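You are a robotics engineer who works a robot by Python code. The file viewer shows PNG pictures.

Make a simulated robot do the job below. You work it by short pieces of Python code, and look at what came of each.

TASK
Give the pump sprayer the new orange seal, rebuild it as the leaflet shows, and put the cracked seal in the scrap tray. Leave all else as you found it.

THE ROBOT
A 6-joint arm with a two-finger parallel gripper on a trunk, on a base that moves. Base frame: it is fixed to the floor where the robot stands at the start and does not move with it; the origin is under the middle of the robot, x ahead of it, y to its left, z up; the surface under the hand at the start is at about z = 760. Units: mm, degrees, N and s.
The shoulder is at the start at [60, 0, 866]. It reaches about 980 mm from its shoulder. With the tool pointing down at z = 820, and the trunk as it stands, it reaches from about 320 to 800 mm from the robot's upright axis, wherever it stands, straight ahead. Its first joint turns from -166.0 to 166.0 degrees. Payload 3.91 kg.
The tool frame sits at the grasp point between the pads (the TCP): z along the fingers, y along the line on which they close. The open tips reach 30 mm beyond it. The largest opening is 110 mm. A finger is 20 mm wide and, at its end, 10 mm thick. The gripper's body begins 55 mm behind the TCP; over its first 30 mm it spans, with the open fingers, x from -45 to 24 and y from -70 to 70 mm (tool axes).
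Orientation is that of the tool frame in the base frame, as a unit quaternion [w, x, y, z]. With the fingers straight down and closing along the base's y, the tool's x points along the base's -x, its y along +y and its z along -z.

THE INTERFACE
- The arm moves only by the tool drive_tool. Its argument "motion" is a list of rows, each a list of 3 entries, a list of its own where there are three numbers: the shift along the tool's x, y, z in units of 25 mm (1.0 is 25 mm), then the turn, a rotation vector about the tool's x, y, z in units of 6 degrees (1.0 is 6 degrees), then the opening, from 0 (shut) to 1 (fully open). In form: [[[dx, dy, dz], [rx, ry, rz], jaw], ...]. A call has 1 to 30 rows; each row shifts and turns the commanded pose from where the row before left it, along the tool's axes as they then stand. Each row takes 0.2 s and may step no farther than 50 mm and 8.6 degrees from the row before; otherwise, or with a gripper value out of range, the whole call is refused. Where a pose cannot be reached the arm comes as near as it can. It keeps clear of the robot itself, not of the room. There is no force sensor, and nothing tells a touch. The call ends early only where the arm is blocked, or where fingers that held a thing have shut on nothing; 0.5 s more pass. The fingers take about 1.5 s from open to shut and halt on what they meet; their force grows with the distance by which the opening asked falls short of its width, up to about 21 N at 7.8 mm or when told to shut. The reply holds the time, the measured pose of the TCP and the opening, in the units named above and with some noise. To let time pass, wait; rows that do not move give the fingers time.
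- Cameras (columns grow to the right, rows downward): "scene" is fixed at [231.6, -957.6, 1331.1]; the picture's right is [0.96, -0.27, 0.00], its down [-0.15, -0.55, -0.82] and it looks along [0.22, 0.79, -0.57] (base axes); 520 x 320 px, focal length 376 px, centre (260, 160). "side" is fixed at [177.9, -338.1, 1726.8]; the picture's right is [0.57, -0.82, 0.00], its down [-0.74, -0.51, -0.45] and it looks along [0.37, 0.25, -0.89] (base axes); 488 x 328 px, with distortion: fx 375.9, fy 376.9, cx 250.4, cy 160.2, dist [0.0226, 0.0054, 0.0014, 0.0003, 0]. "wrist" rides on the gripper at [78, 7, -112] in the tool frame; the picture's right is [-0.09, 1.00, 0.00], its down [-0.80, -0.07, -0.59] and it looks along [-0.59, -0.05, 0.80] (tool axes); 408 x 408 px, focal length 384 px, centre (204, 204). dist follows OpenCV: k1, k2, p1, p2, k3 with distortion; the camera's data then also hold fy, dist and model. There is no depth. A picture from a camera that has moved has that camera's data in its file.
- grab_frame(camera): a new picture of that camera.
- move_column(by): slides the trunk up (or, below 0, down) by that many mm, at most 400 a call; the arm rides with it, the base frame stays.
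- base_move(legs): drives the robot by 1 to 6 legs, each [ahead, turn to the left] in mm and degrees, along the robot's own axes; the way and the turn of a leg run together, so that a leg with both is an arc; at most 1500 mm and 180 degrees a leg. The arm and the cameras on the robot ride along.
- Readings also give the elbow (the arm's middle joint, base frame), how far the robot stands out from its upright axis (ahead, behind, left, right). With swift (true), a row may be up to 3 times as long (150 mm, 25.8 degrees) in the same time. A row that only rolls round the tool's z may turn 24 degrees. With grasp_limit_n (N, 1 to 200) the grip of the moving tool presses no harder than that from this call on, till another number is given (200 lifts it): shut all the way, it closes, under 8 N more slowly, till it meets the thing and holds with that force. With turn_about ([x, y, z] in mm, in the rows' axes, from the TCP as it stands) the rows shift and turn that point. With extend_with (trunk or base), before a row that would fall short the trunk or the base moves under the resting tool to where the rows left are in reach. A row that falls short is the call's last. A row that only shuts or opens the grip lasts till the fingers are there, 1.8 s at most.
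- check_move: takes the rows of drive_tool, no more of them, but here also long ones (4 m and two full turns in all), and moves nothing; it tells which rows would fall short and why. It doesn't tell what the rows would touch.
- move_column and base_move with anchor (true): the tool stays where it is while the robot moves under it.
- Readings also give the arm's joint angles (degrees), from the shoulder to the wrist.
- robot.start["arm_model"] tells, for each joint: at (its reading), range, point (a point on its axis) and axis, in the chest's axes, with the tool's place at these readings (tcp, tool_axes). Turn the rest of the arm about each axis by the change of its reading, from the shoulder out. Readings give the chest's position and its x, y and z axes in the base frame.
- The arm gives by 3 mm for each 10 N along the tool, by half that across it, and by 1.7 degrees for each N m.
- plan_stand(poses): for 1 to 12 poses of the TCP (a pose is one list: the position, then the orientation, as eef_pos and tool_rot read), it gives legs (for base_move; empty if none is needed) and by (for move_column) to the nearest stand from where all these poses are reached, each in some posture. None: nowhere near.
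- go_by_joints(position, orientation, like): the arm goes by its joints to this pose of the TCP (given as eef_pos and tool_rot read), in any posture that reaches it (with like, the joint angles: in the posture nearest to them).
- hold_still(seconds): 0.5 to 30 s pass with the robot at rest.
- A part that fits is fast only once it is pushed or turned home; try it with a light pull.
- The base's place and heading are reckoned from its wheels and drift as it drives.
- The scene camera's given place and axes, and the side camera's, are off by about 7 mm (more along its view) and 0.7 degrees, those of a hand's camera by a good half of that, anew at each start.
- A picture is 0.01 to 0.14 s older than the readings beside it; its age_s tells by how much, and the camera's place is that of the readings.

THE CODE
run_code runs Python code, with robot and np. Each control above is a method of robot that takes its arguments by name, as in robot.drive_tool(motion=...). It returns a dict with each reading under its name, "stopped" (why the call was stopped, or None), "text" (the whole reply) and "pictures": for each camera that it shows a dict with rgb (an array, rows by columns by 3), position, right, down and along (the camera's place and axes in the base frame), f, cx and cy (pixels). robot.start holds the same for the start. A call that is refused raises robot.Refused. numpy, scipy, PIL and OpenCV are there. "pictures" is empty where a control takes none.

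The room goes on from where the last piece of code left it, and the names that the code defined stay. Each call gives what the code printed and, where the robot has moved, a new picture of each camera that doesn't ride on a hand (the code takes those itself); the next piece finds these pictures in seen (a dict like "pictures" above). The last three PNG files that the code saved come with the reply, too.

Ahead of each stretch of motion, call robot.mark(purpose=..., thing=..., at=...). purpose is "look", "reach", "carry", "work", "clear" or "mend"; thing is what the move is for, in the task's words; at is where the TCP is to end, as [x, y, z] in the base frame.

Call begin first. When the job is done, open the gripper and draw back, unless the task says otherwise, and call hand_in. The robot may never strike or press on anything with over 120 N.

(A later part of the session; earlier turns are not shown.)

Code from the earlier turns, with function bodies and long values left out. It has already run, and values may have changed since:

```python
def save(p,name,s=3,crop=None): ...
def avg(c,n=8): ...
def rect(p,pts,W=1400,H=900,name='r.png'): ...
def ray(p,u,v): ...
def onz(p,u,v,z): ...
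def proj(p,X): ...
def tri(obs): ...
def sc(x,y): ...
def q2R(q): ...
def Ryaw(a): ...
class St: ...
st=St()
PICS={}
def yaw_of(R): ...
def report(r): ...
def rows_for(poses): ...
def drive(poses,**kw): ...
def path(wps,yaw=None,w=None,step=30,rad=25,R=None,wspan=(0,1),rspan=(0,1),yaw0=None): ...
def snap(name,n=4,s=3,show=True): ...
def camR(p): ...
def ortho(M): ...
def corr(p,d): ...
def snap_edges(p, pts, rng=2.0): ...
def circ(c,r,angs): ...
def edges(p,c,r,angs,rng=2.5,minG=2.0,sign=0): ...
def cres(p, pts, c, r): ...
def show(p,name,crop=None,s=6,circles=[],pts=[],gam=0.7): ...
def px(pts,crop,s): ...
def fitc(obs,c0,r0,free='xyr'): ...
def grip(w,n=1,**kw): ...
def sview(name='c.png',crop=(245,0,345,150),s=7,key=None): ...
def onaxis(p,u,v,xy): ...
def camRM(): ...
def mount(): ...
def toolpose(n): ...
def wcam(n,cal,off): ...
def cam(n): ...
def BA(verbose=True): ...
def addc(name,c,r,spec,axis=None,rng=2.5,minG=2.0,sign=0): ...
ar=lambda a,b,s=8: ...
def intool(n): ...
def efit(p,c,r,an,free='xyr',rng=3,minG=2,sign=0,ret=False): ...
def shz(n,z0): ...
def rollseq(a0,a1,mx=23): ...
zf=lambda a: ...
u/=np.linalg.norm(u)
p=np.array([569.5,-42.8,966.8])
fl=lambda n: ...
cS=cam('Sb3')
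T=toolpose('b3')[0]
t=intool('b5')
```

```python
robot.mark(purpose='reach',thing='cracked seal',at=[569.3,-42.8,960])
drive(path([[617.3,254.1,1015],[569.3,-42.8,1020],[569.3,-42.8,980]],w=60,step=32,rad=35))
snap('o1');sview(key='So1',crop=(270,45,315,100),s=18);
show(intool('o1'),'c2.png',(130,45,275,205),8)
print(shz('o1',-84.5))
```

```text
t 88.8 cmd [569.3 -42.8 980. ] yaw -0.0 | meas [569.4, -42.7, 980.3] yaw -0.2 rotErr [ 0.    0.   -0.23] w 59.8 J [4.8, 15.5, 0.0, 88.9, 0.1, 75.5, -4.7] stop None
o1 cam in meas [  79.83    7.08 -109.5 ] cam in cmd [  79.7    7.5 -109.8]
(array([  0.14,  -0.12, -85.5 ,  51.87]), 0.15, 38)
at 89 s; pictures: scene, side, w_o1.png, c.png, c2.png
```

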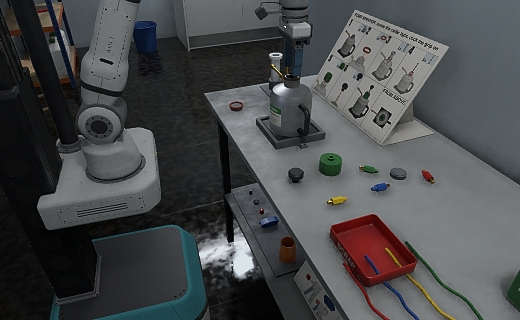

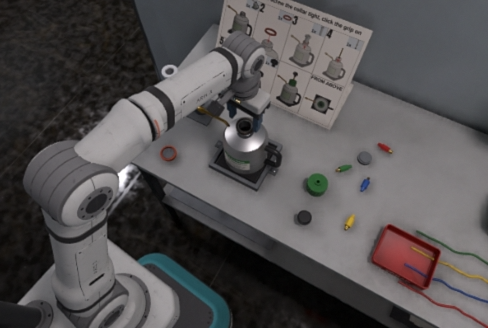

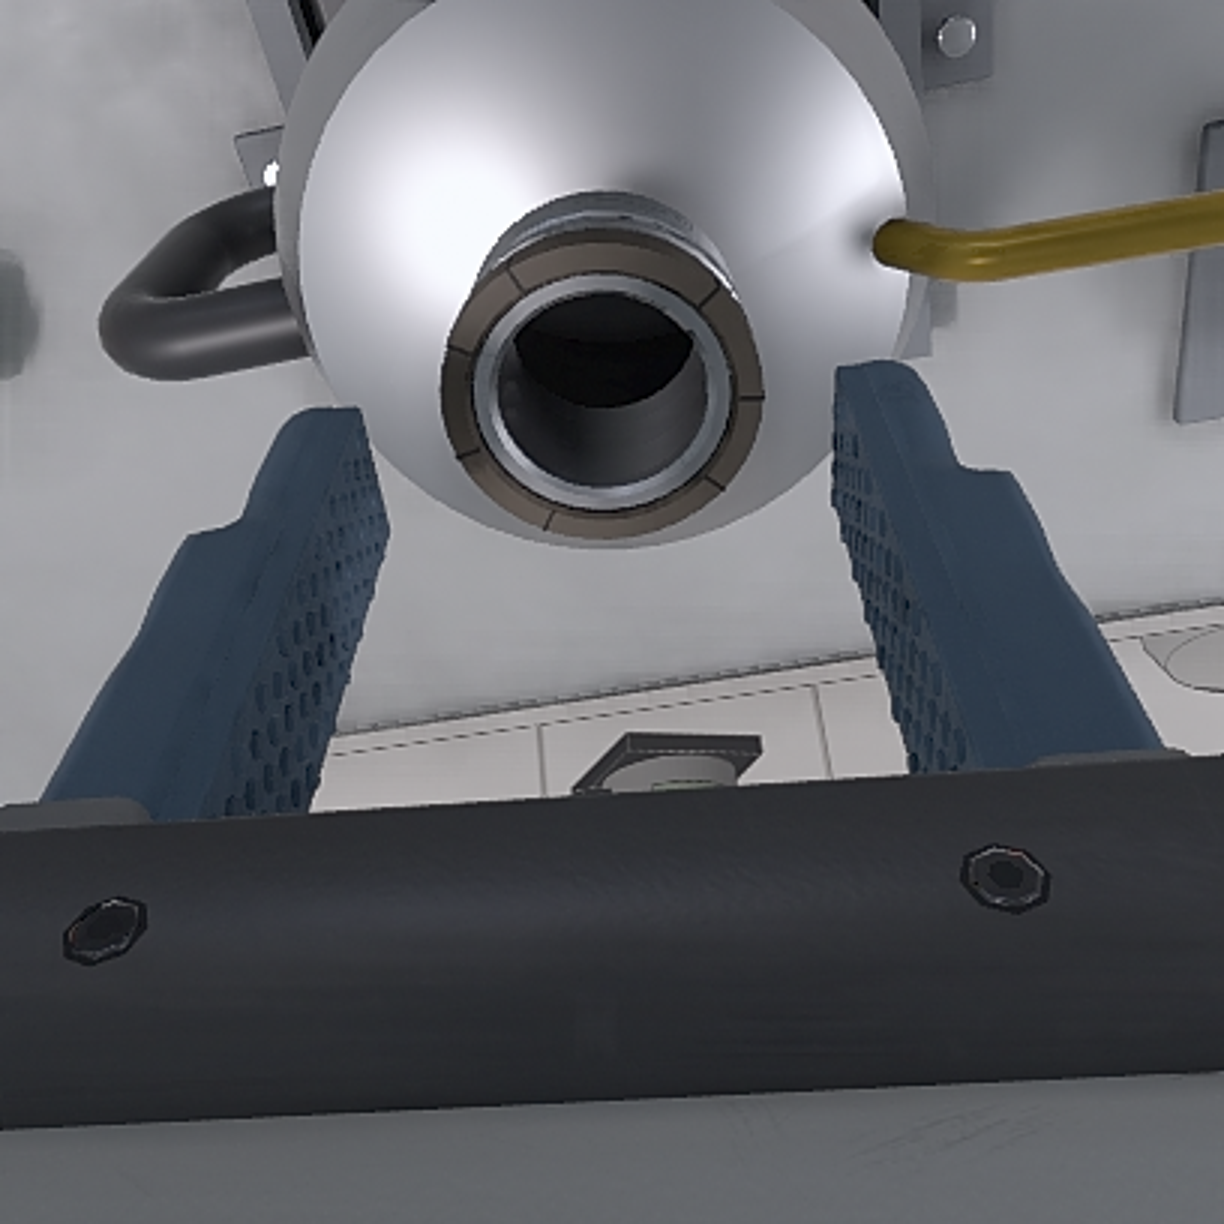

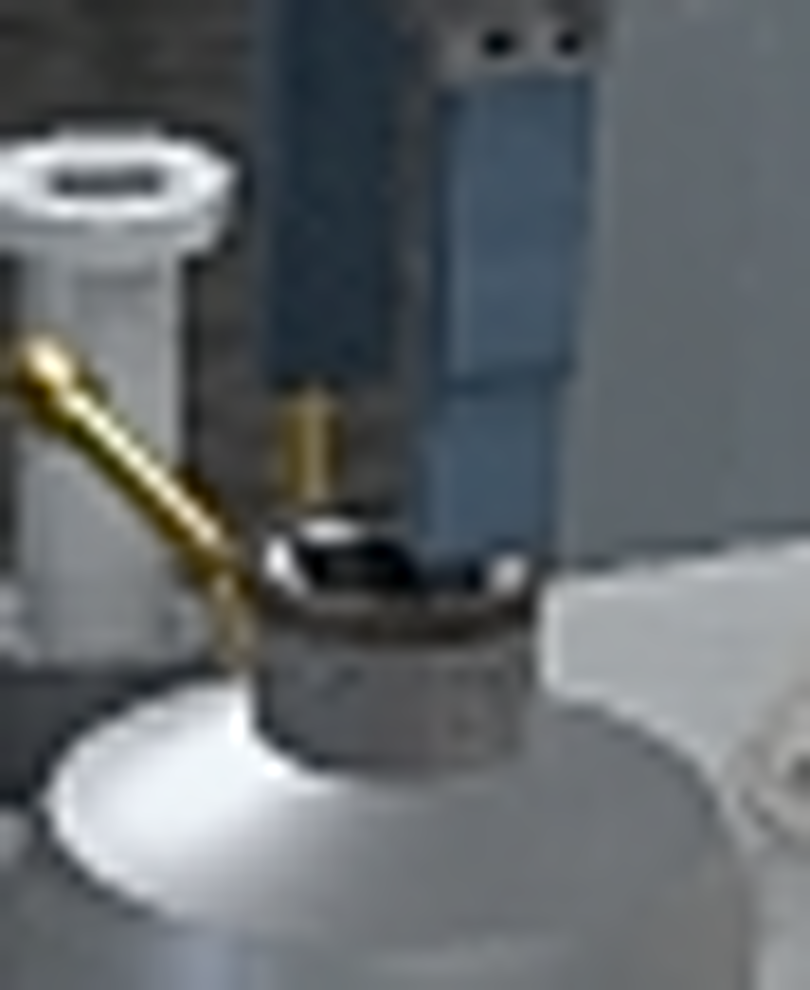

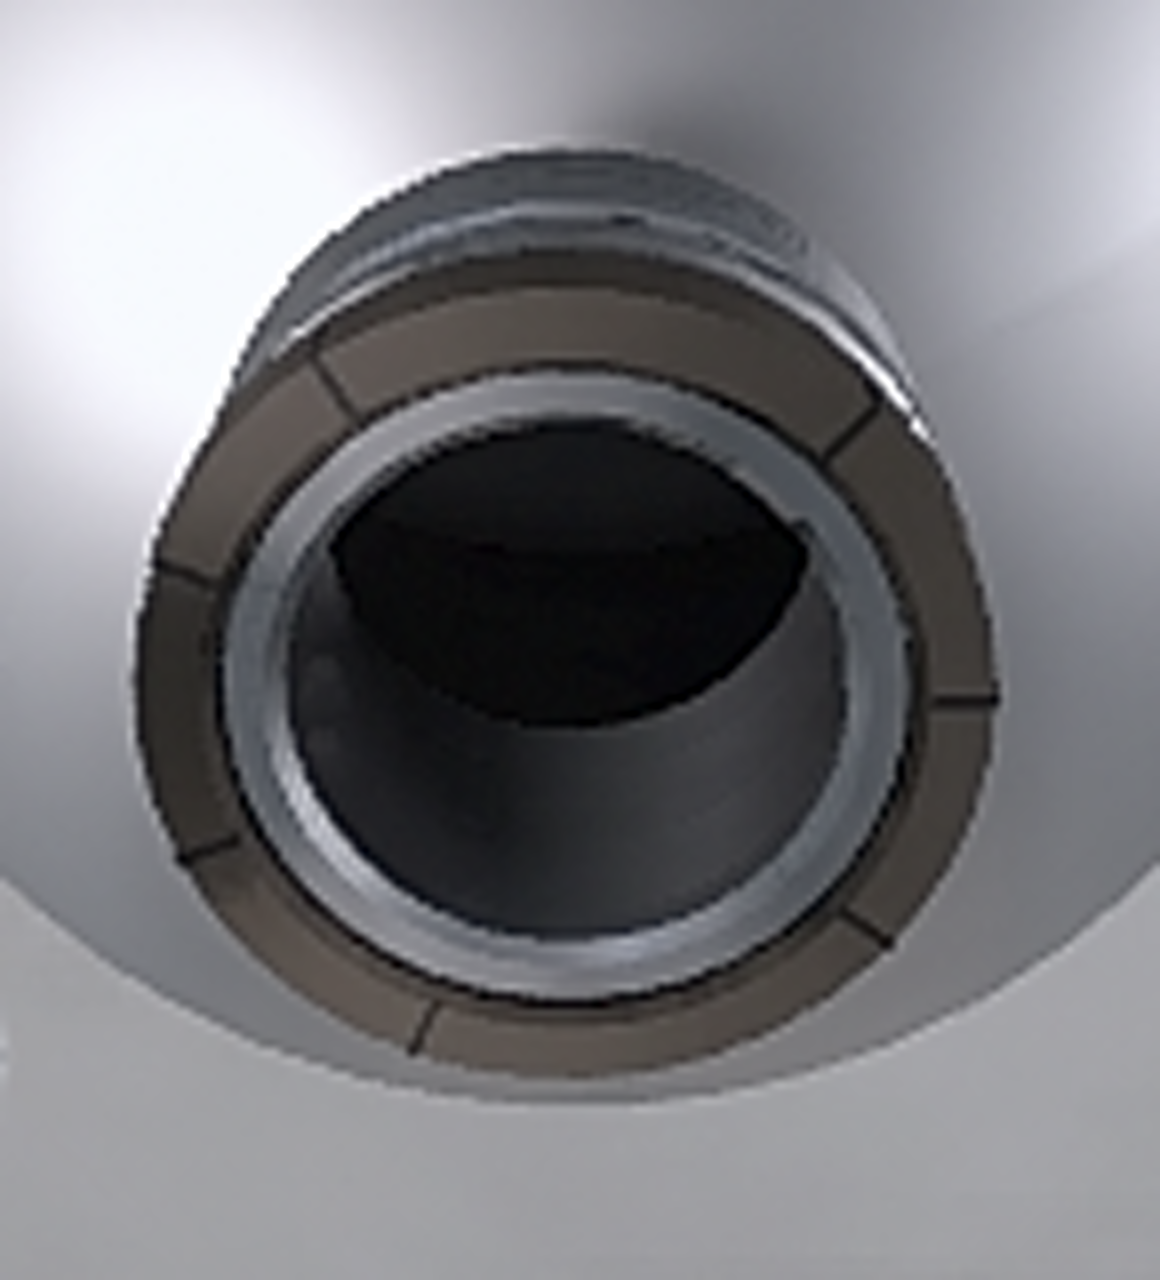

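```python
t=intool('o1');cr=(130,45)
G={}
for n,pts,z,r in [('seal top out',[(560,286),(133,680),(998,680),(570,1077),(315,355),(875,400),(185,855),(888,942),(415,1050)],-45,23),
  ('seal top in',[(560,364),(213,680),(926,690),(570,1024),(350,415),(825,458),(240,845),(842,912),(435,1003)],-45,19),
  ('seal bot',[(560,246),(400,277),(720,273),(310,332),(830,336)],-50,23),
  ('lip out',[(560,371),(224,680),(910,680),(570,1000),(330,452),(800,452),(330,908),(800,915)],-46,18),
  ('bore',[(560,420),(288,680),(848,680),(570,940),(370,868),(760,878)],-48,15.5),
  ('neck base',[(565,147),(400,190),(730,188),(300,285)],-72,21.7)]:
    print(n,fitc([(t,px(pts,cr,8))],[0.3,0,z],r,'yzr'),fitc([(t,px(pts,cr,8))],[0.3,0,z],r,'xyz'))
cS=cam('So1');A0=np.array([569.5,-42.6])
for n,y,r in [('seal top',618,23),('seal bot',648,23),('neck base',773,21.7)]: print(n,onaxis(cS,270+400/18,45+y/18,A0-u*r))
print('tip',onaxis(cS,270+480/18,45+565/18,[569.4,-80]), toolpose('o1')[0])
c0=cam('s0');show(c0,'c.png',(295,5,385,95),11)
```

```text
seal top out (array([  0.3 ,  -0.14, -45.88,  23.26]), 0.27) (array([ -0.53,  -0.04, -44.17,  23.  ]), 0.27)
seal top in (array([  0.3 ,  -0.2 , -45.43,  19.56]), 0.61) (array([ -1.79,   0.04, -41.13,  19.  ]), 0.61)
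seal bot (array([  0.3 ,  -0.09, -54.07,  22.51]), 0.1) (array([  1.91,  -0.28, -57.56,  23.  ]), 0.1)
lip out (array([  0.3 ,  -0.12, -46.82,  18.6 ]), 0.18) (array([ -2.07,   0.16, -41.92,  18.  ]), 0.18)
bore (array([  0.3 ,  -0.05, -47.85,  15.41]), 0.31) (array([  0.72,  -0.1 , -48.72,  15.5 ]), 0.31)
neck base (array([  0.3 ,  -0.28, -79.32,  20.17]), 0.1) (array([  5.87,  -0.94, -93.31,  21.7 ]), 0.1)
seal top [561.74 -64.25 934.79]
seal bot [561.92 -64.32 930.06]
neck base [563.12 -63.38 909.48]
tip [568.1 -79.5 948.3] [568.93 -42.63 979.92]
at 89 s; pictures: c.png
```

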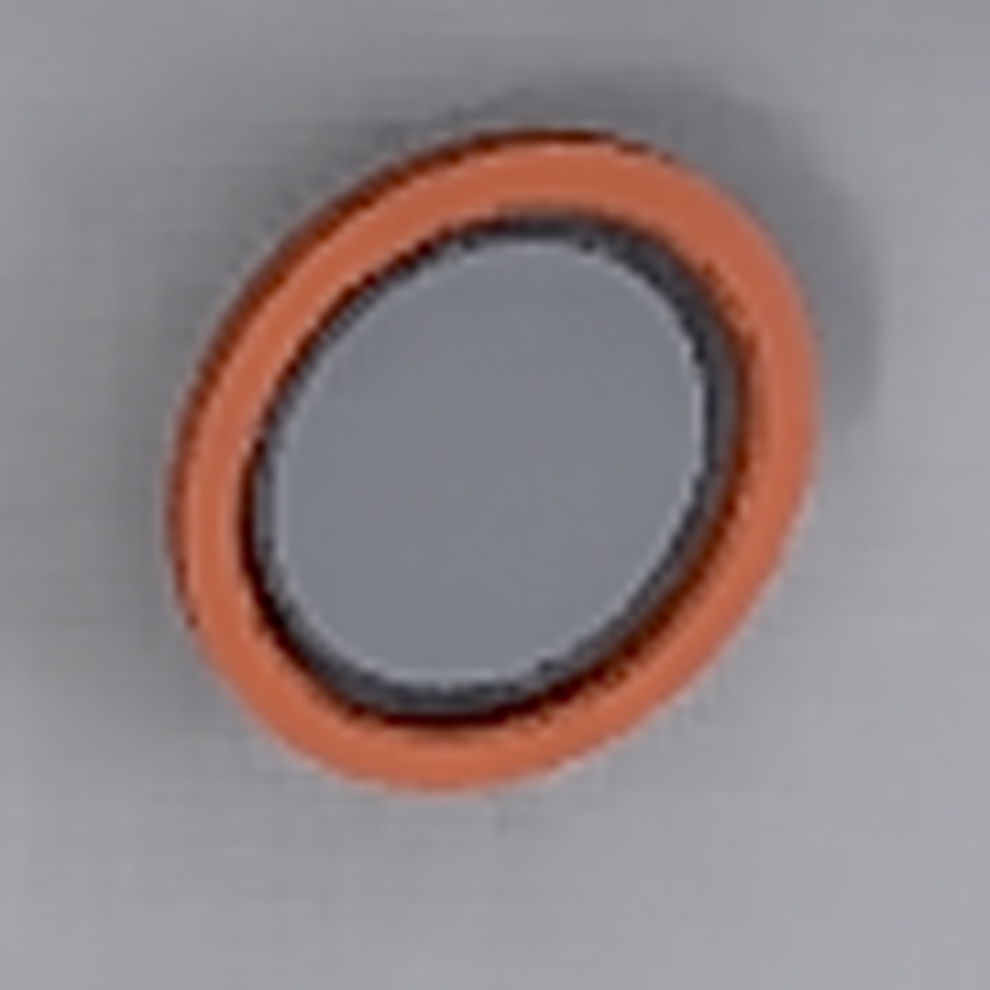

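```python
drive(path([[569.4,-42.9,959.3]],w=54,step=8))
snap('o2',show=False)
so=lambda n,z=-25:efit(intool(n),[0,0,z],23.25,np.r_[ar(-65,65,5)],'xyz',3)
print(so('o2'),shz('o2',-65))
grip(0,grasp_limit_n=10)
snap('o3',show=False);print(so('o3'),shz('o3',-65))
robot.mark(purpose='carry',thing='cracked seal',at=[565,-510,800])
drive(path([[569.4,-42.9,985]],step=6))
snap('o4');print(so('o4'),shz('o4',-90));sview(crop=(270,45,315,100),s=18);
```

```text
t 90.3 cmd [569.4 -42.9 959.3] yaw -0.0 | meas [568.1, -42.4, 959.0] yaw -0.2 rotErr [ 0.    0.   -0.23] w 55.9 J [4.8, 15.9, 0.0, 91.6, 0.1, 72.4, -4.7] stop None
o2 cam in meas [  77.03    6.89 -110.4 ] cam in cmd [  78.3    7.7 -110.1]
(array([  1.68,  -0.05, -24.54,  23.25]), 0.12, 24) (array([  1.21,   0.13, -64.14,  51.87]), 0.15, 40)
t 91.9 cmd [569.4 -42.9 959.3] yaw -0.0 | meas [567.9, -42.1, 959.2] yaw -0.2 rotErr [ 0.    0.   -0.23] w 45.5 J [4.8, 15.9, 0.0, 91.6, 0.1, 72.4, -4.7] stop None
o3 cam in meas [  76.93    6.89 -110.4 ] cam in cmd [  78.4    8.  -110.3]
(array([-11.44,   1.33, -10.96,  23.25]), 0.3, 12) (array([  1.36,  -0.14, -64.57,  51.87]), 0.16, 41)
t 93.4 cmd [569.4 -42.9 985. ] yaw -0.0 | meas [569.7, -43.2, 985.3] yaw -0.2 rotErr [ 0.    0.   -0.23] w 45.5 J [4.9, 15.3, 0.0, 88.5, 0.1, 76.1, -4.8] stop None
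o4 cam in meas [  80.33    6.18 -109.8 ] cam in cmd [  80.     6.2 -110.1]
(array([-10.52,   1.22, -12.21,  23.25]), 0.26, 10) (array([  0.97,   0.92, -89.92,  51.87]), 0.14, 38)
at 93 s; pictures: scene, side, w_o4.png, c.png
```

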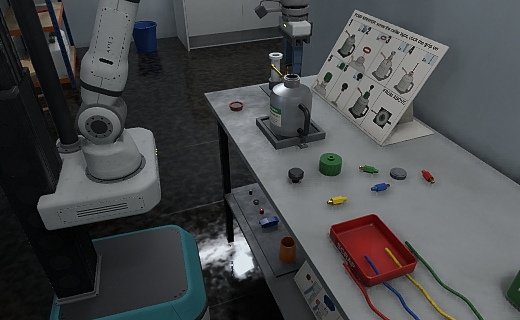

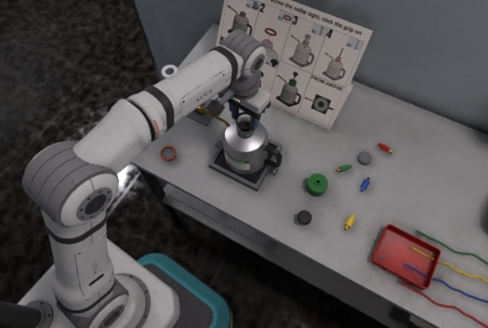

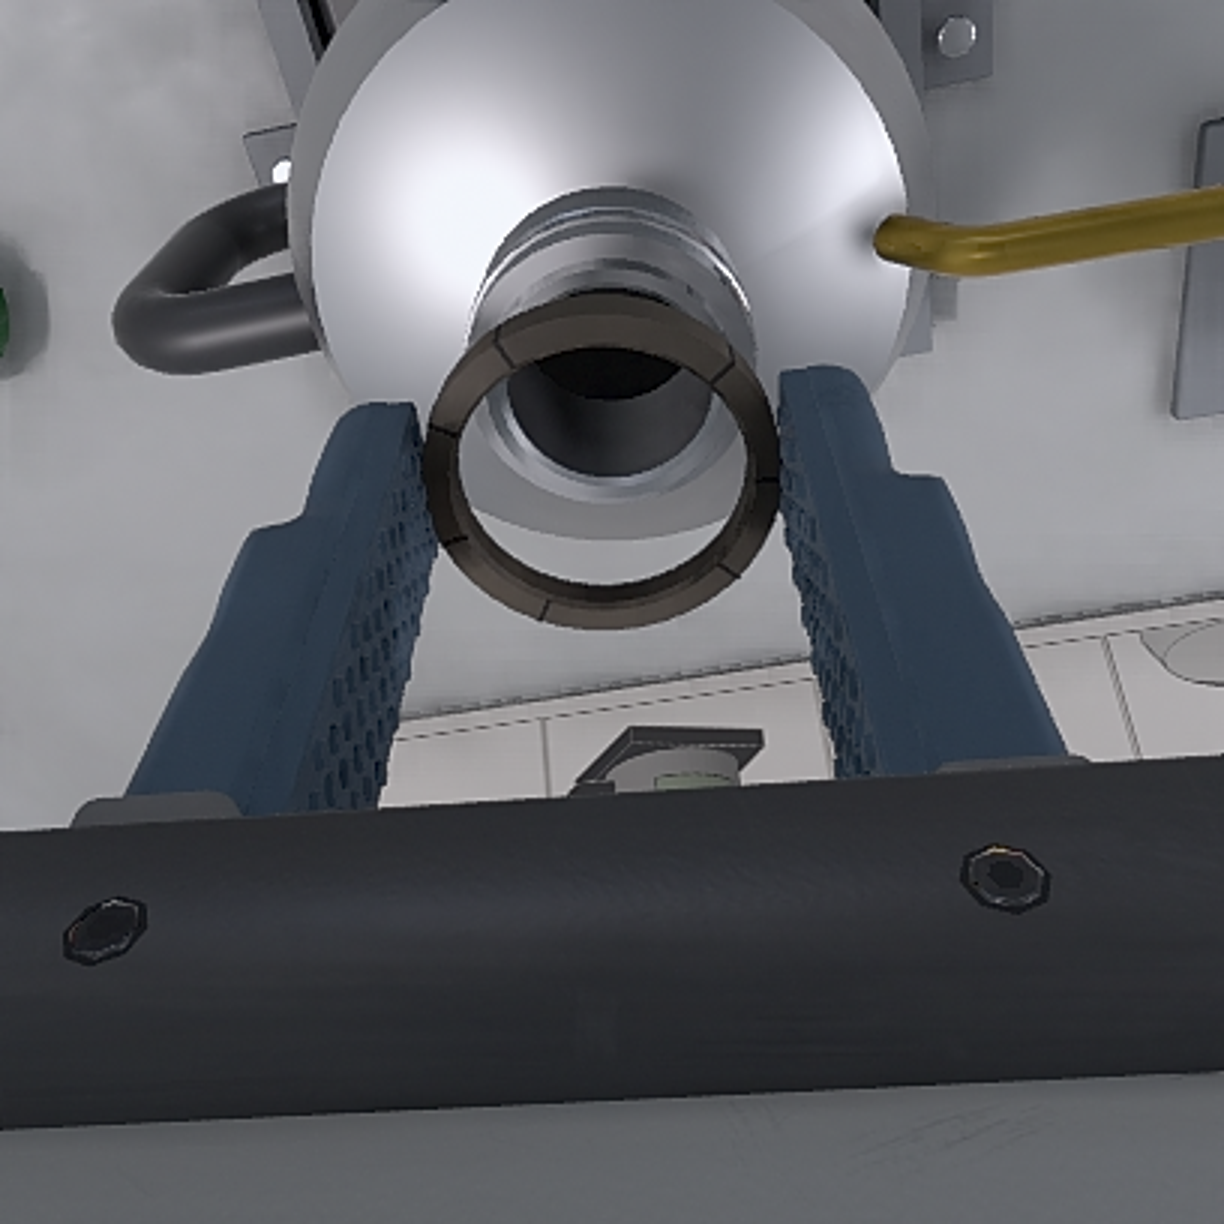

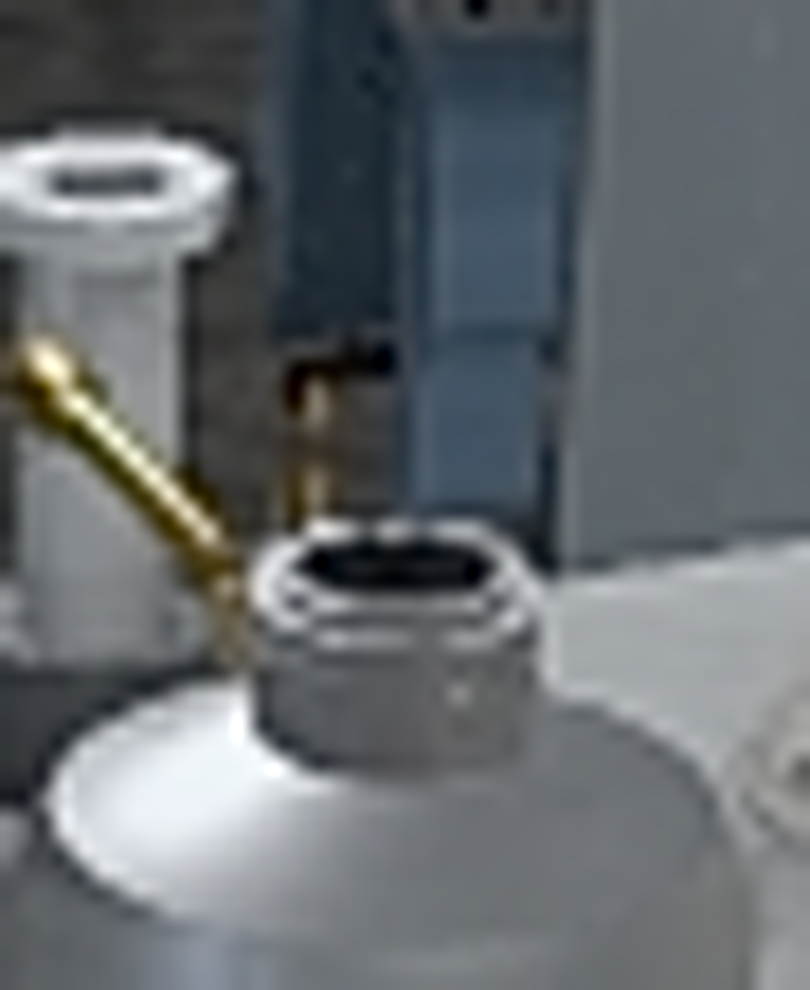

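```python
cS=cam('S');cD=cam('D')
for a,b in [((80,190),(103,400)),((372,98),(230,116)),((678,425),(643,325)),((345,546),(535,625))]:
    print('tray',tri([(cS,320+a[0]/7,200+a[1]/7),(cD,360+b[0]/8,210+b[1]/8)]))
for a,b in [((316,392),(360,435)),((463,340),(412,300))]:
    print('wire',tri([(cS,320+a[0]/7,200+a[1]/7),(cD,360+b[0]/8,210+b[1]/8)]))
print('floor corner',tri([(cS,320+362/7,200+168/7),(cD,360+232/8,210+162/8)]))
ps=path([[568,-200,990],[562,-512,900],[562,-512,835]],step=36,rad=70)
print(robot.check_move(motion=rows_for(ps+[(np.array([562,-512,793]),st.R,0)]))['text'])
drive(ps)
snap('o5');
```

```text
tray (array([ 505.17, -469.72,  787.51]), array([1.71, 1.71]))
tray (array([ 605.  , -461.9 ,  791.59]), array([0.78, 0.78]))
tray (array([ 617.19, -594.18,  791.96]), array([0.12, 0.12]))
tray (array([ 516.9 , -602.63,  789.14]), array([0.65, 0.65]))
wire (array([ 545.65, -541.94,  769.43]), array([0.24, 0.24]))
wire (array([ 593.11, -537.65,  770.98]), array([0.11, 0.11]))
floor corner (array([ 599.66, -471.41,  773.3 ]), array([0.83, 0.83]))
every row is in reach
t 97.6 cmd [ 562. -512.  835.] yaw -0.0 | meas [559.8, -512.0, 833.7] yaw -0.1 rotErr [ 0.    0.   -0.11] w 45.5 J [45.7, 53.8, 0.0, 47.1, 0.1, 79.1, -45.7] stop None
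o5 cam in meas [  79.22    7.74 -110.8 ] cam in cmd [  81.4    7.9 -109.5]
at 98 s; pictures: scene, side, w_o5.png
```

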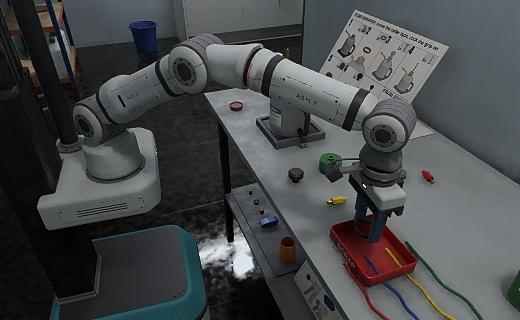

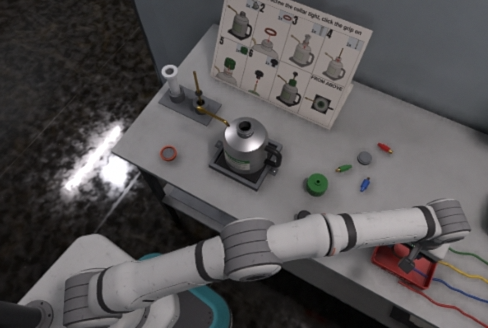

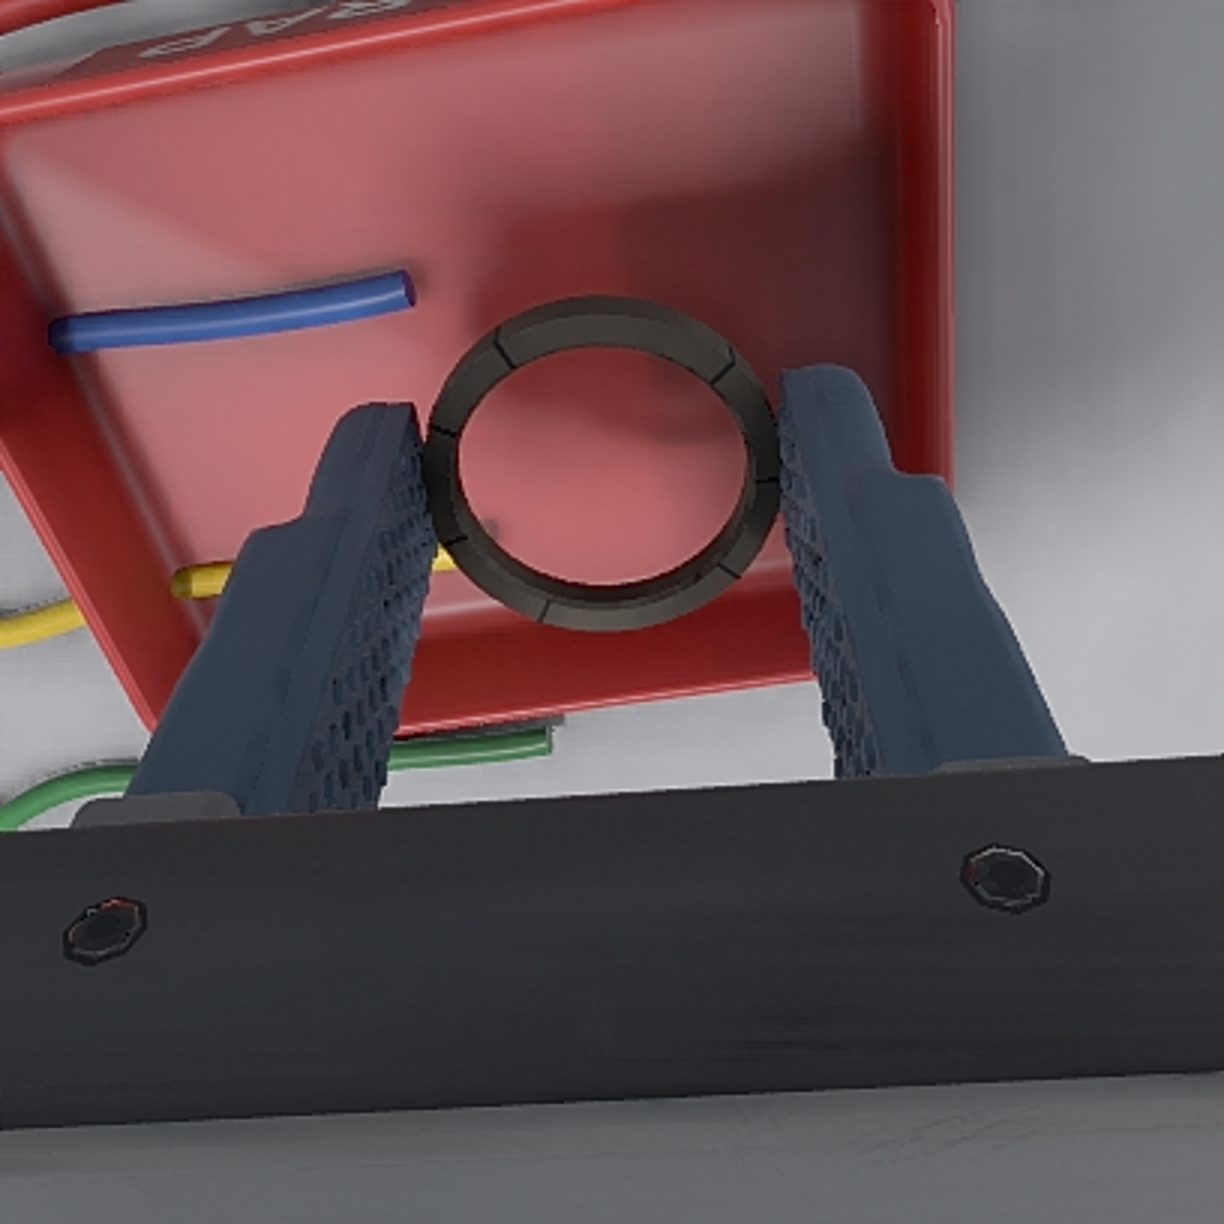

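```python
c=cam('o5')
print('wire',tri([(cS,320+316/7,200+392/7),(cD,360+360/8,210+435/8),(c,409/3,288/3)]),onz(c,409/3,288/3,766))
print('rim',onz(c,945/3,450/3,789),onz(c,945/3,200/3,789),onz(c,600/3,705/3,789),onz(c,400/3,35/3,789))
drive(path([[568,-512.5,820],[568,-512.5,797]],step=9,rad=8))
robot.mark(purpose='clear',thing='cracked seal',at=[568,-512.5,860])
grip(54)
snap('o6');
```

```text
wire (array([ 546.58, -541.27,  768.53]), array([0.14, 1.14, 1.21])) [ 548.46 -541.09  766.  ]
rim [ 571.68 -462.37  789.  ] [ 535.1  -465.19  789.  ] [ 616.43 -517.87  789.  ] [ 509.65 -530.99  789.  ]
t 99.1 cmd [ 568.  -512.5  797. ] yaw -0.0 | meas [566.3, -512.4, 796.2] yaw -0.1 rotErr [ 0.    0.   -0.11] w 45.5 J [45.3, 56.1, 0.0, 48.5, 0.1, 75.5, -45.3] stop None
t 99.7 cmd [ 568.  -512.5  797. ] yaw -0.0 | meas [566.4, -512.5, 796.0] yaw -0.1 rotErr [ 0.    0.   -0.11] w 54.5 J [45.3, 56.1, 0.0, 48.4, 0.1, 75.5, -45.3] stop None
o6 cam in meas [  79.21    6.94 -110.7 ] cam in cmd [  80.8    7.1 -109.7]
at 100 s; pictures: scene, side, w_o6.png
```

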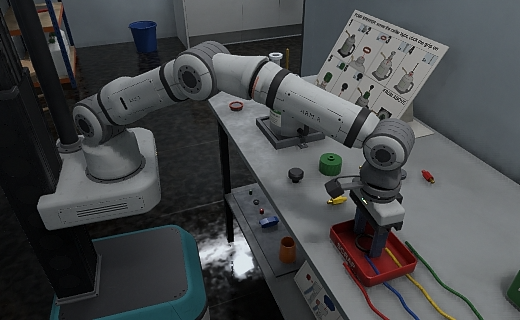

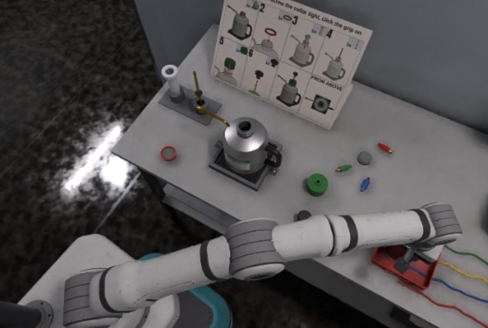

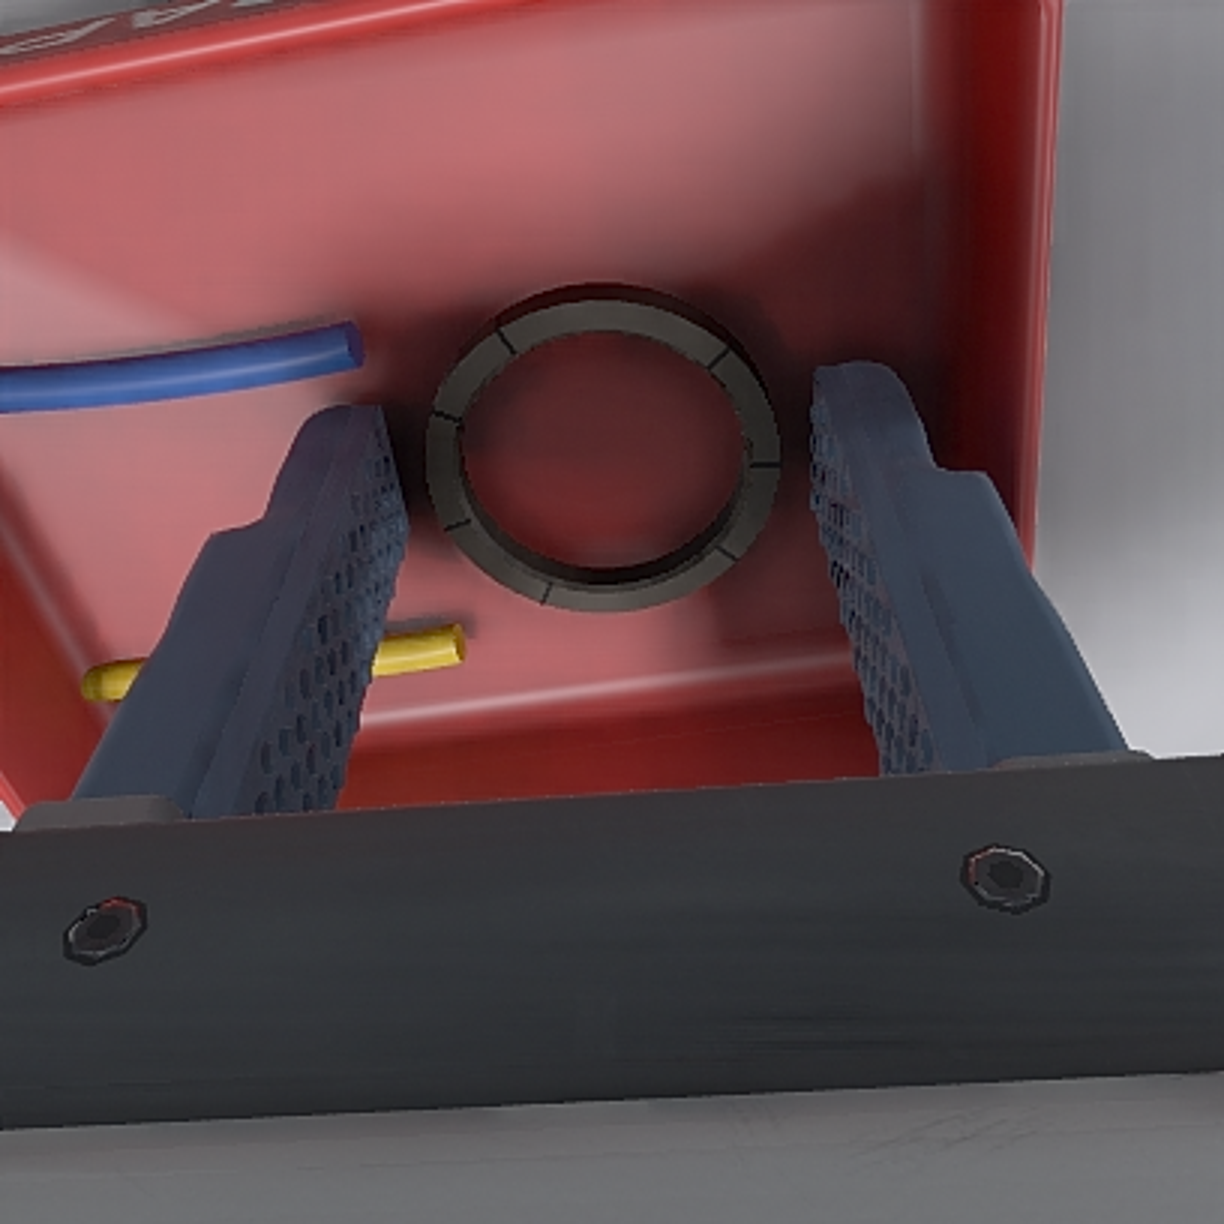

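```python
robot.mark(purpose='reach',thing='new orange seal',at=[448,146.5,800])
drive(path([[568,-512.5,900],[450,-200,940],[448,146.5,915],[448,146.5,825]],w=58,step=42,rad=55,wspan=(0.3,0.4)))
snap('n1');sview(key='Sn1',crop=(212,70,262,125),s=18);
t=intool('n1');print(efit(t,[0,0,-50],23.25,ar(-80,80,5),'xyz',5),efit(cam('n1'),[448,146.5,775],23.25,ar(-80,80,5),'xyz',5))
show(t,'c2.png',(130,45,275,205),8)
```

```text
t 105.4 cmd [448.  146.5 825. ] yaw -0.0 | meas [448.8, 144.4, 823.7] yaw -0.1 rotErr [ 0.    0.   -0.11] w 57.4 J [-20.5, 11.3, 0.0, 121.1, 0.2, 47.5, 20.5] stop None
n1 cam in meas [  80.42    7.64 -110.  ] cam in cmd [  79.6    5.7 -108.7]
(array([  2.31,  -1.48, -56.25,  23.25]), 0.2, 14) (array([450.62, 145.41, 773.95,  23.25]), 0.12, 33)
at 105 s; pictures: scene, side, w_n1.png, c.png, c2.png
```

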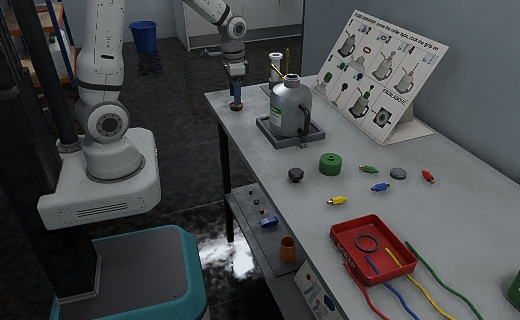

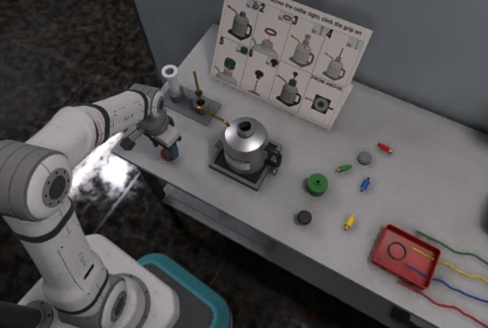

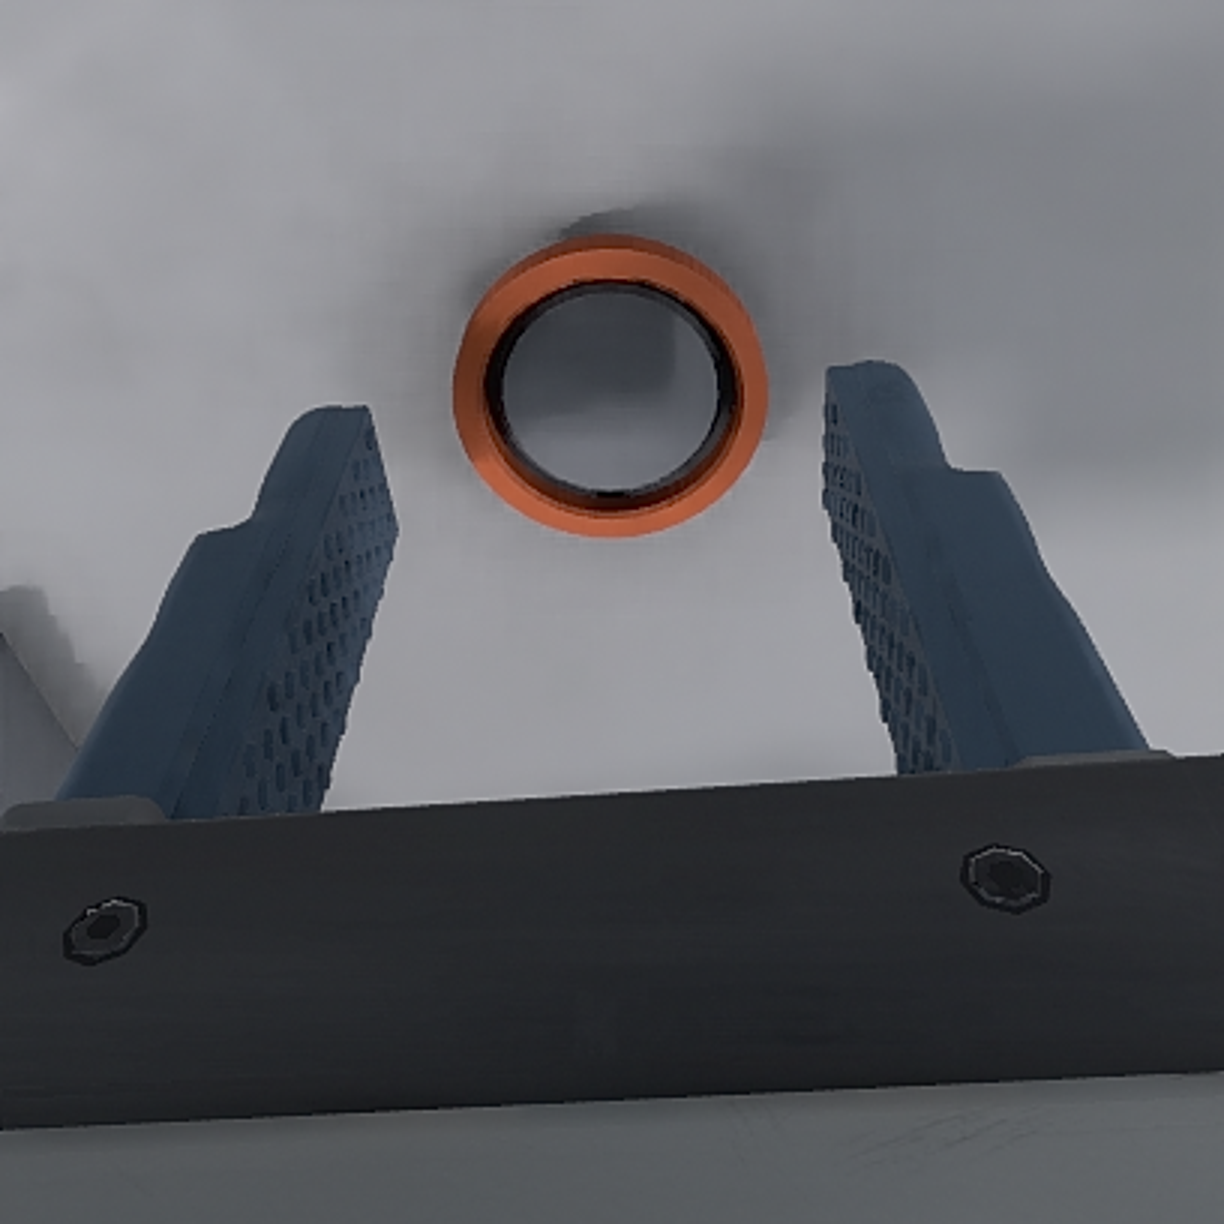

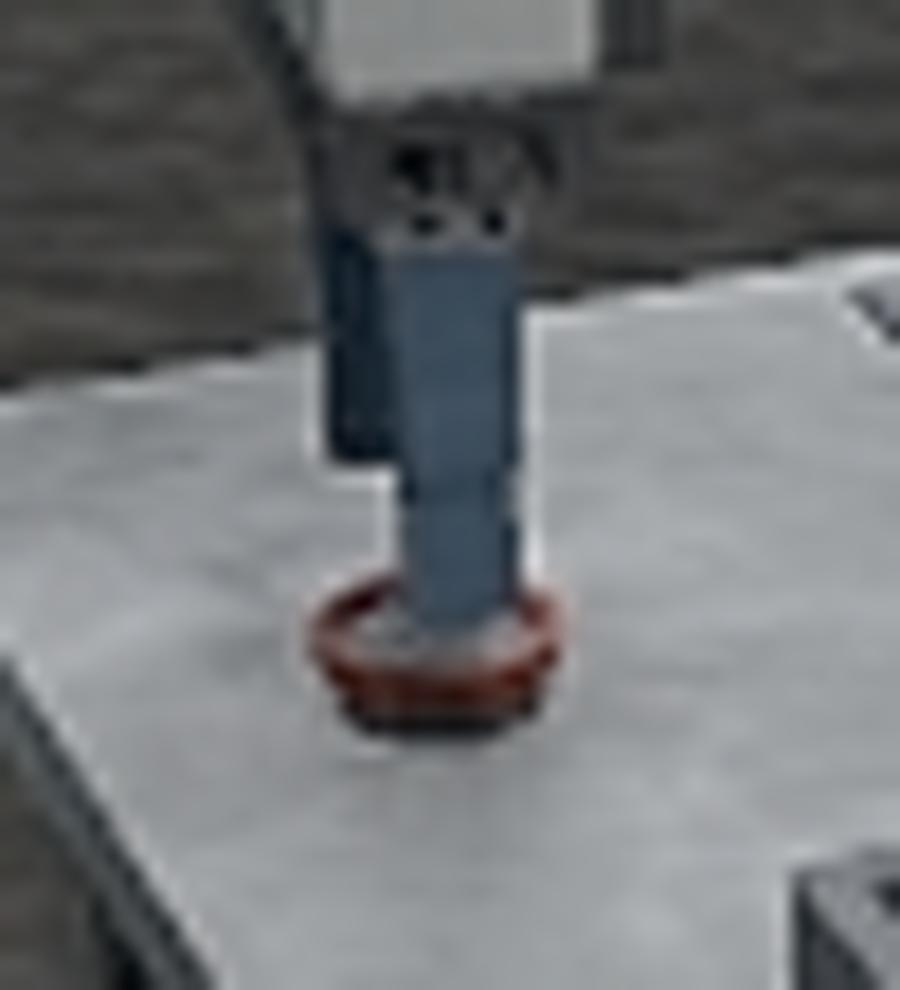

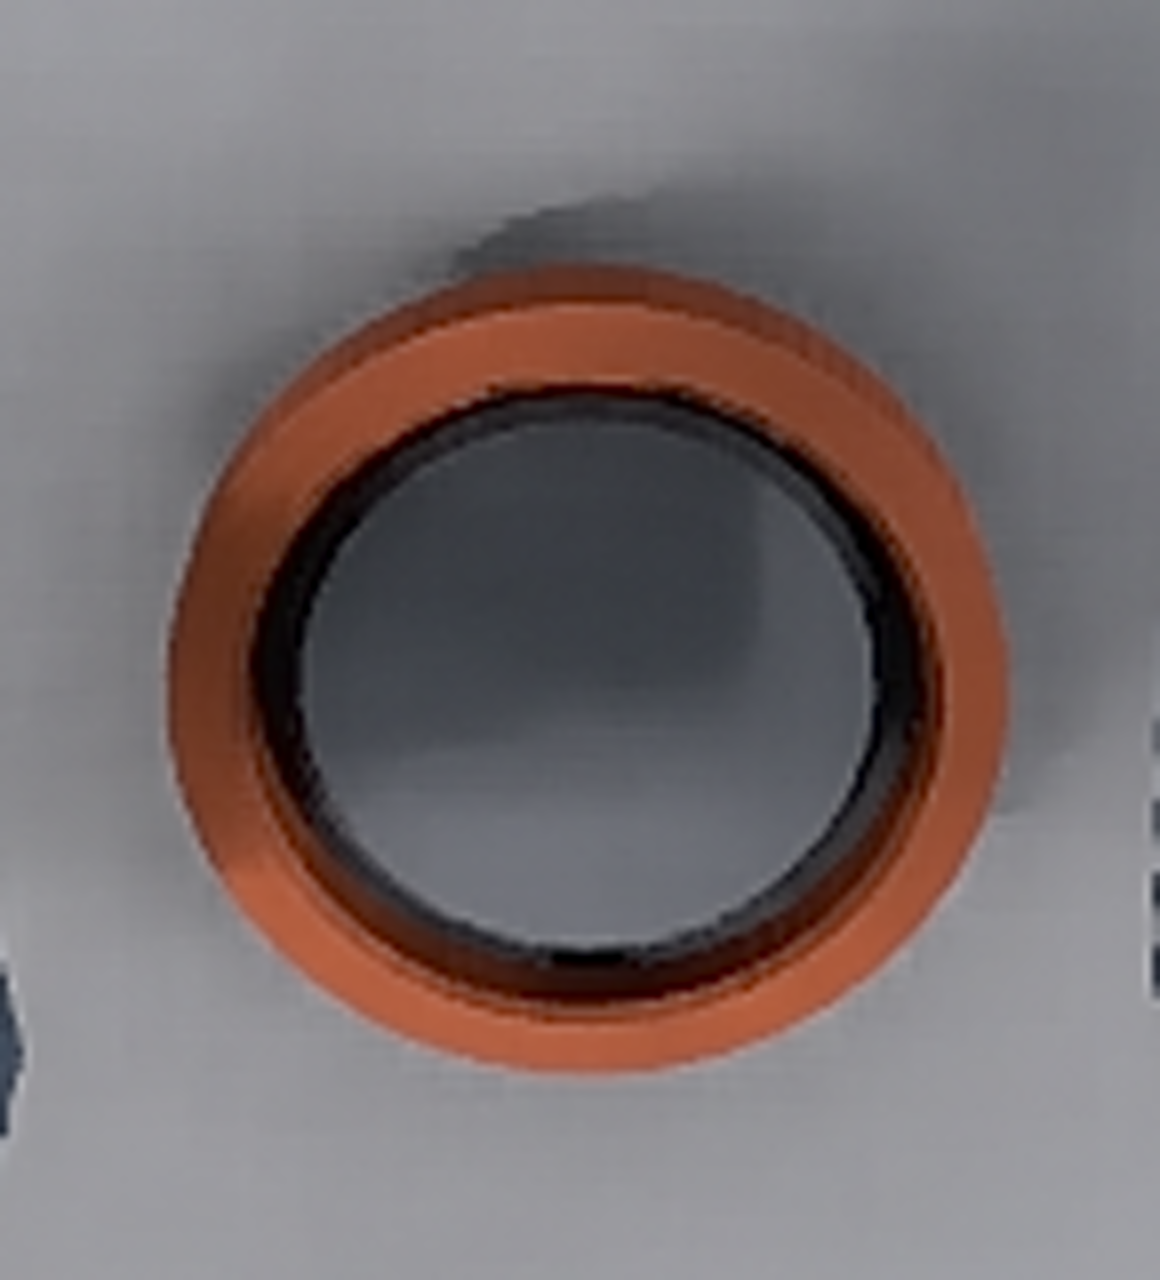

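```python
v=efit(t,[2.2,0.5,-50],23.25,ar(-80,80,5),'xyz',2);print(v)
drive(path([[450.0,146.8,800.3]],w=54,step=8))
snap('n2',show=False)
so=lambda n,c=[0.3,0,-25]:efit(intool(n),c,23.25,np.r_[ar(-60,60,4)],'xyz',3,sign=1)
v=so('n2');print(v)
if abs(v[0][2]+25.1)<1.3 and abs(v[0][0])<2:
    grip(0,grasp_limit_n=12)
    robot.mark(purpose='carry',thing='new orange seal',at=[569.8,-42.6,959.5])
    drive(path([[450,146.8,818]],step=6))
snap('n3');print(so('n3'))
```

```text
(array([  2.71,   0.75, -49.47,  23.25]), 0.12, 33)
t 106.4 cmd [450.  146.8 800.3] yaw -0.0 | meas [450.6, 146.4, 799.3] yaw -0.1 rotErr [ 0.    0.11 -0.11] w 54.1 J [-20.6, 13.9, 0.0, 122.3, 0.2, 43.8, 20.6] stop None
n2 cam in meas [  81.23    6.64 -110.34] cam in cmd [  80.4    6.4 -109.5]
(array([  0.93,  -0.23, -24.41,  23.25]), 0.12, 31)
t 107.4 cmd [450.  146.8 800.3] yaw -0.0 | meas [450.5, 146.4, 799.2] yaw -0.1 rotErr [ 0.    0.11 -0.11] w 45.4 J [-20.6, 13.9, 0.0, 122.3, 0.2, 43.8, 20.6] stop None
t 108.5 cmd [450.  146.8 818. ] yaw -0.0 | meas [449.4, 145.8, 818.0] yaw -0.1 rotErr [ 0.    0.   -0.11] w 45.3 J [-20.6, 12.1, 0.0, 121.2, 0.1, 46.7, 20.6] stop None
n3 cam in meas [  79.01    6.94 -110.8 ] cam in cmd [  79.6    6.1 -110.8]
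(array([  0.47,  -0.01, -23.53,  23.25]), 0.12, 30)
at 109 s; pictures: scene, side, w_n3.png
```

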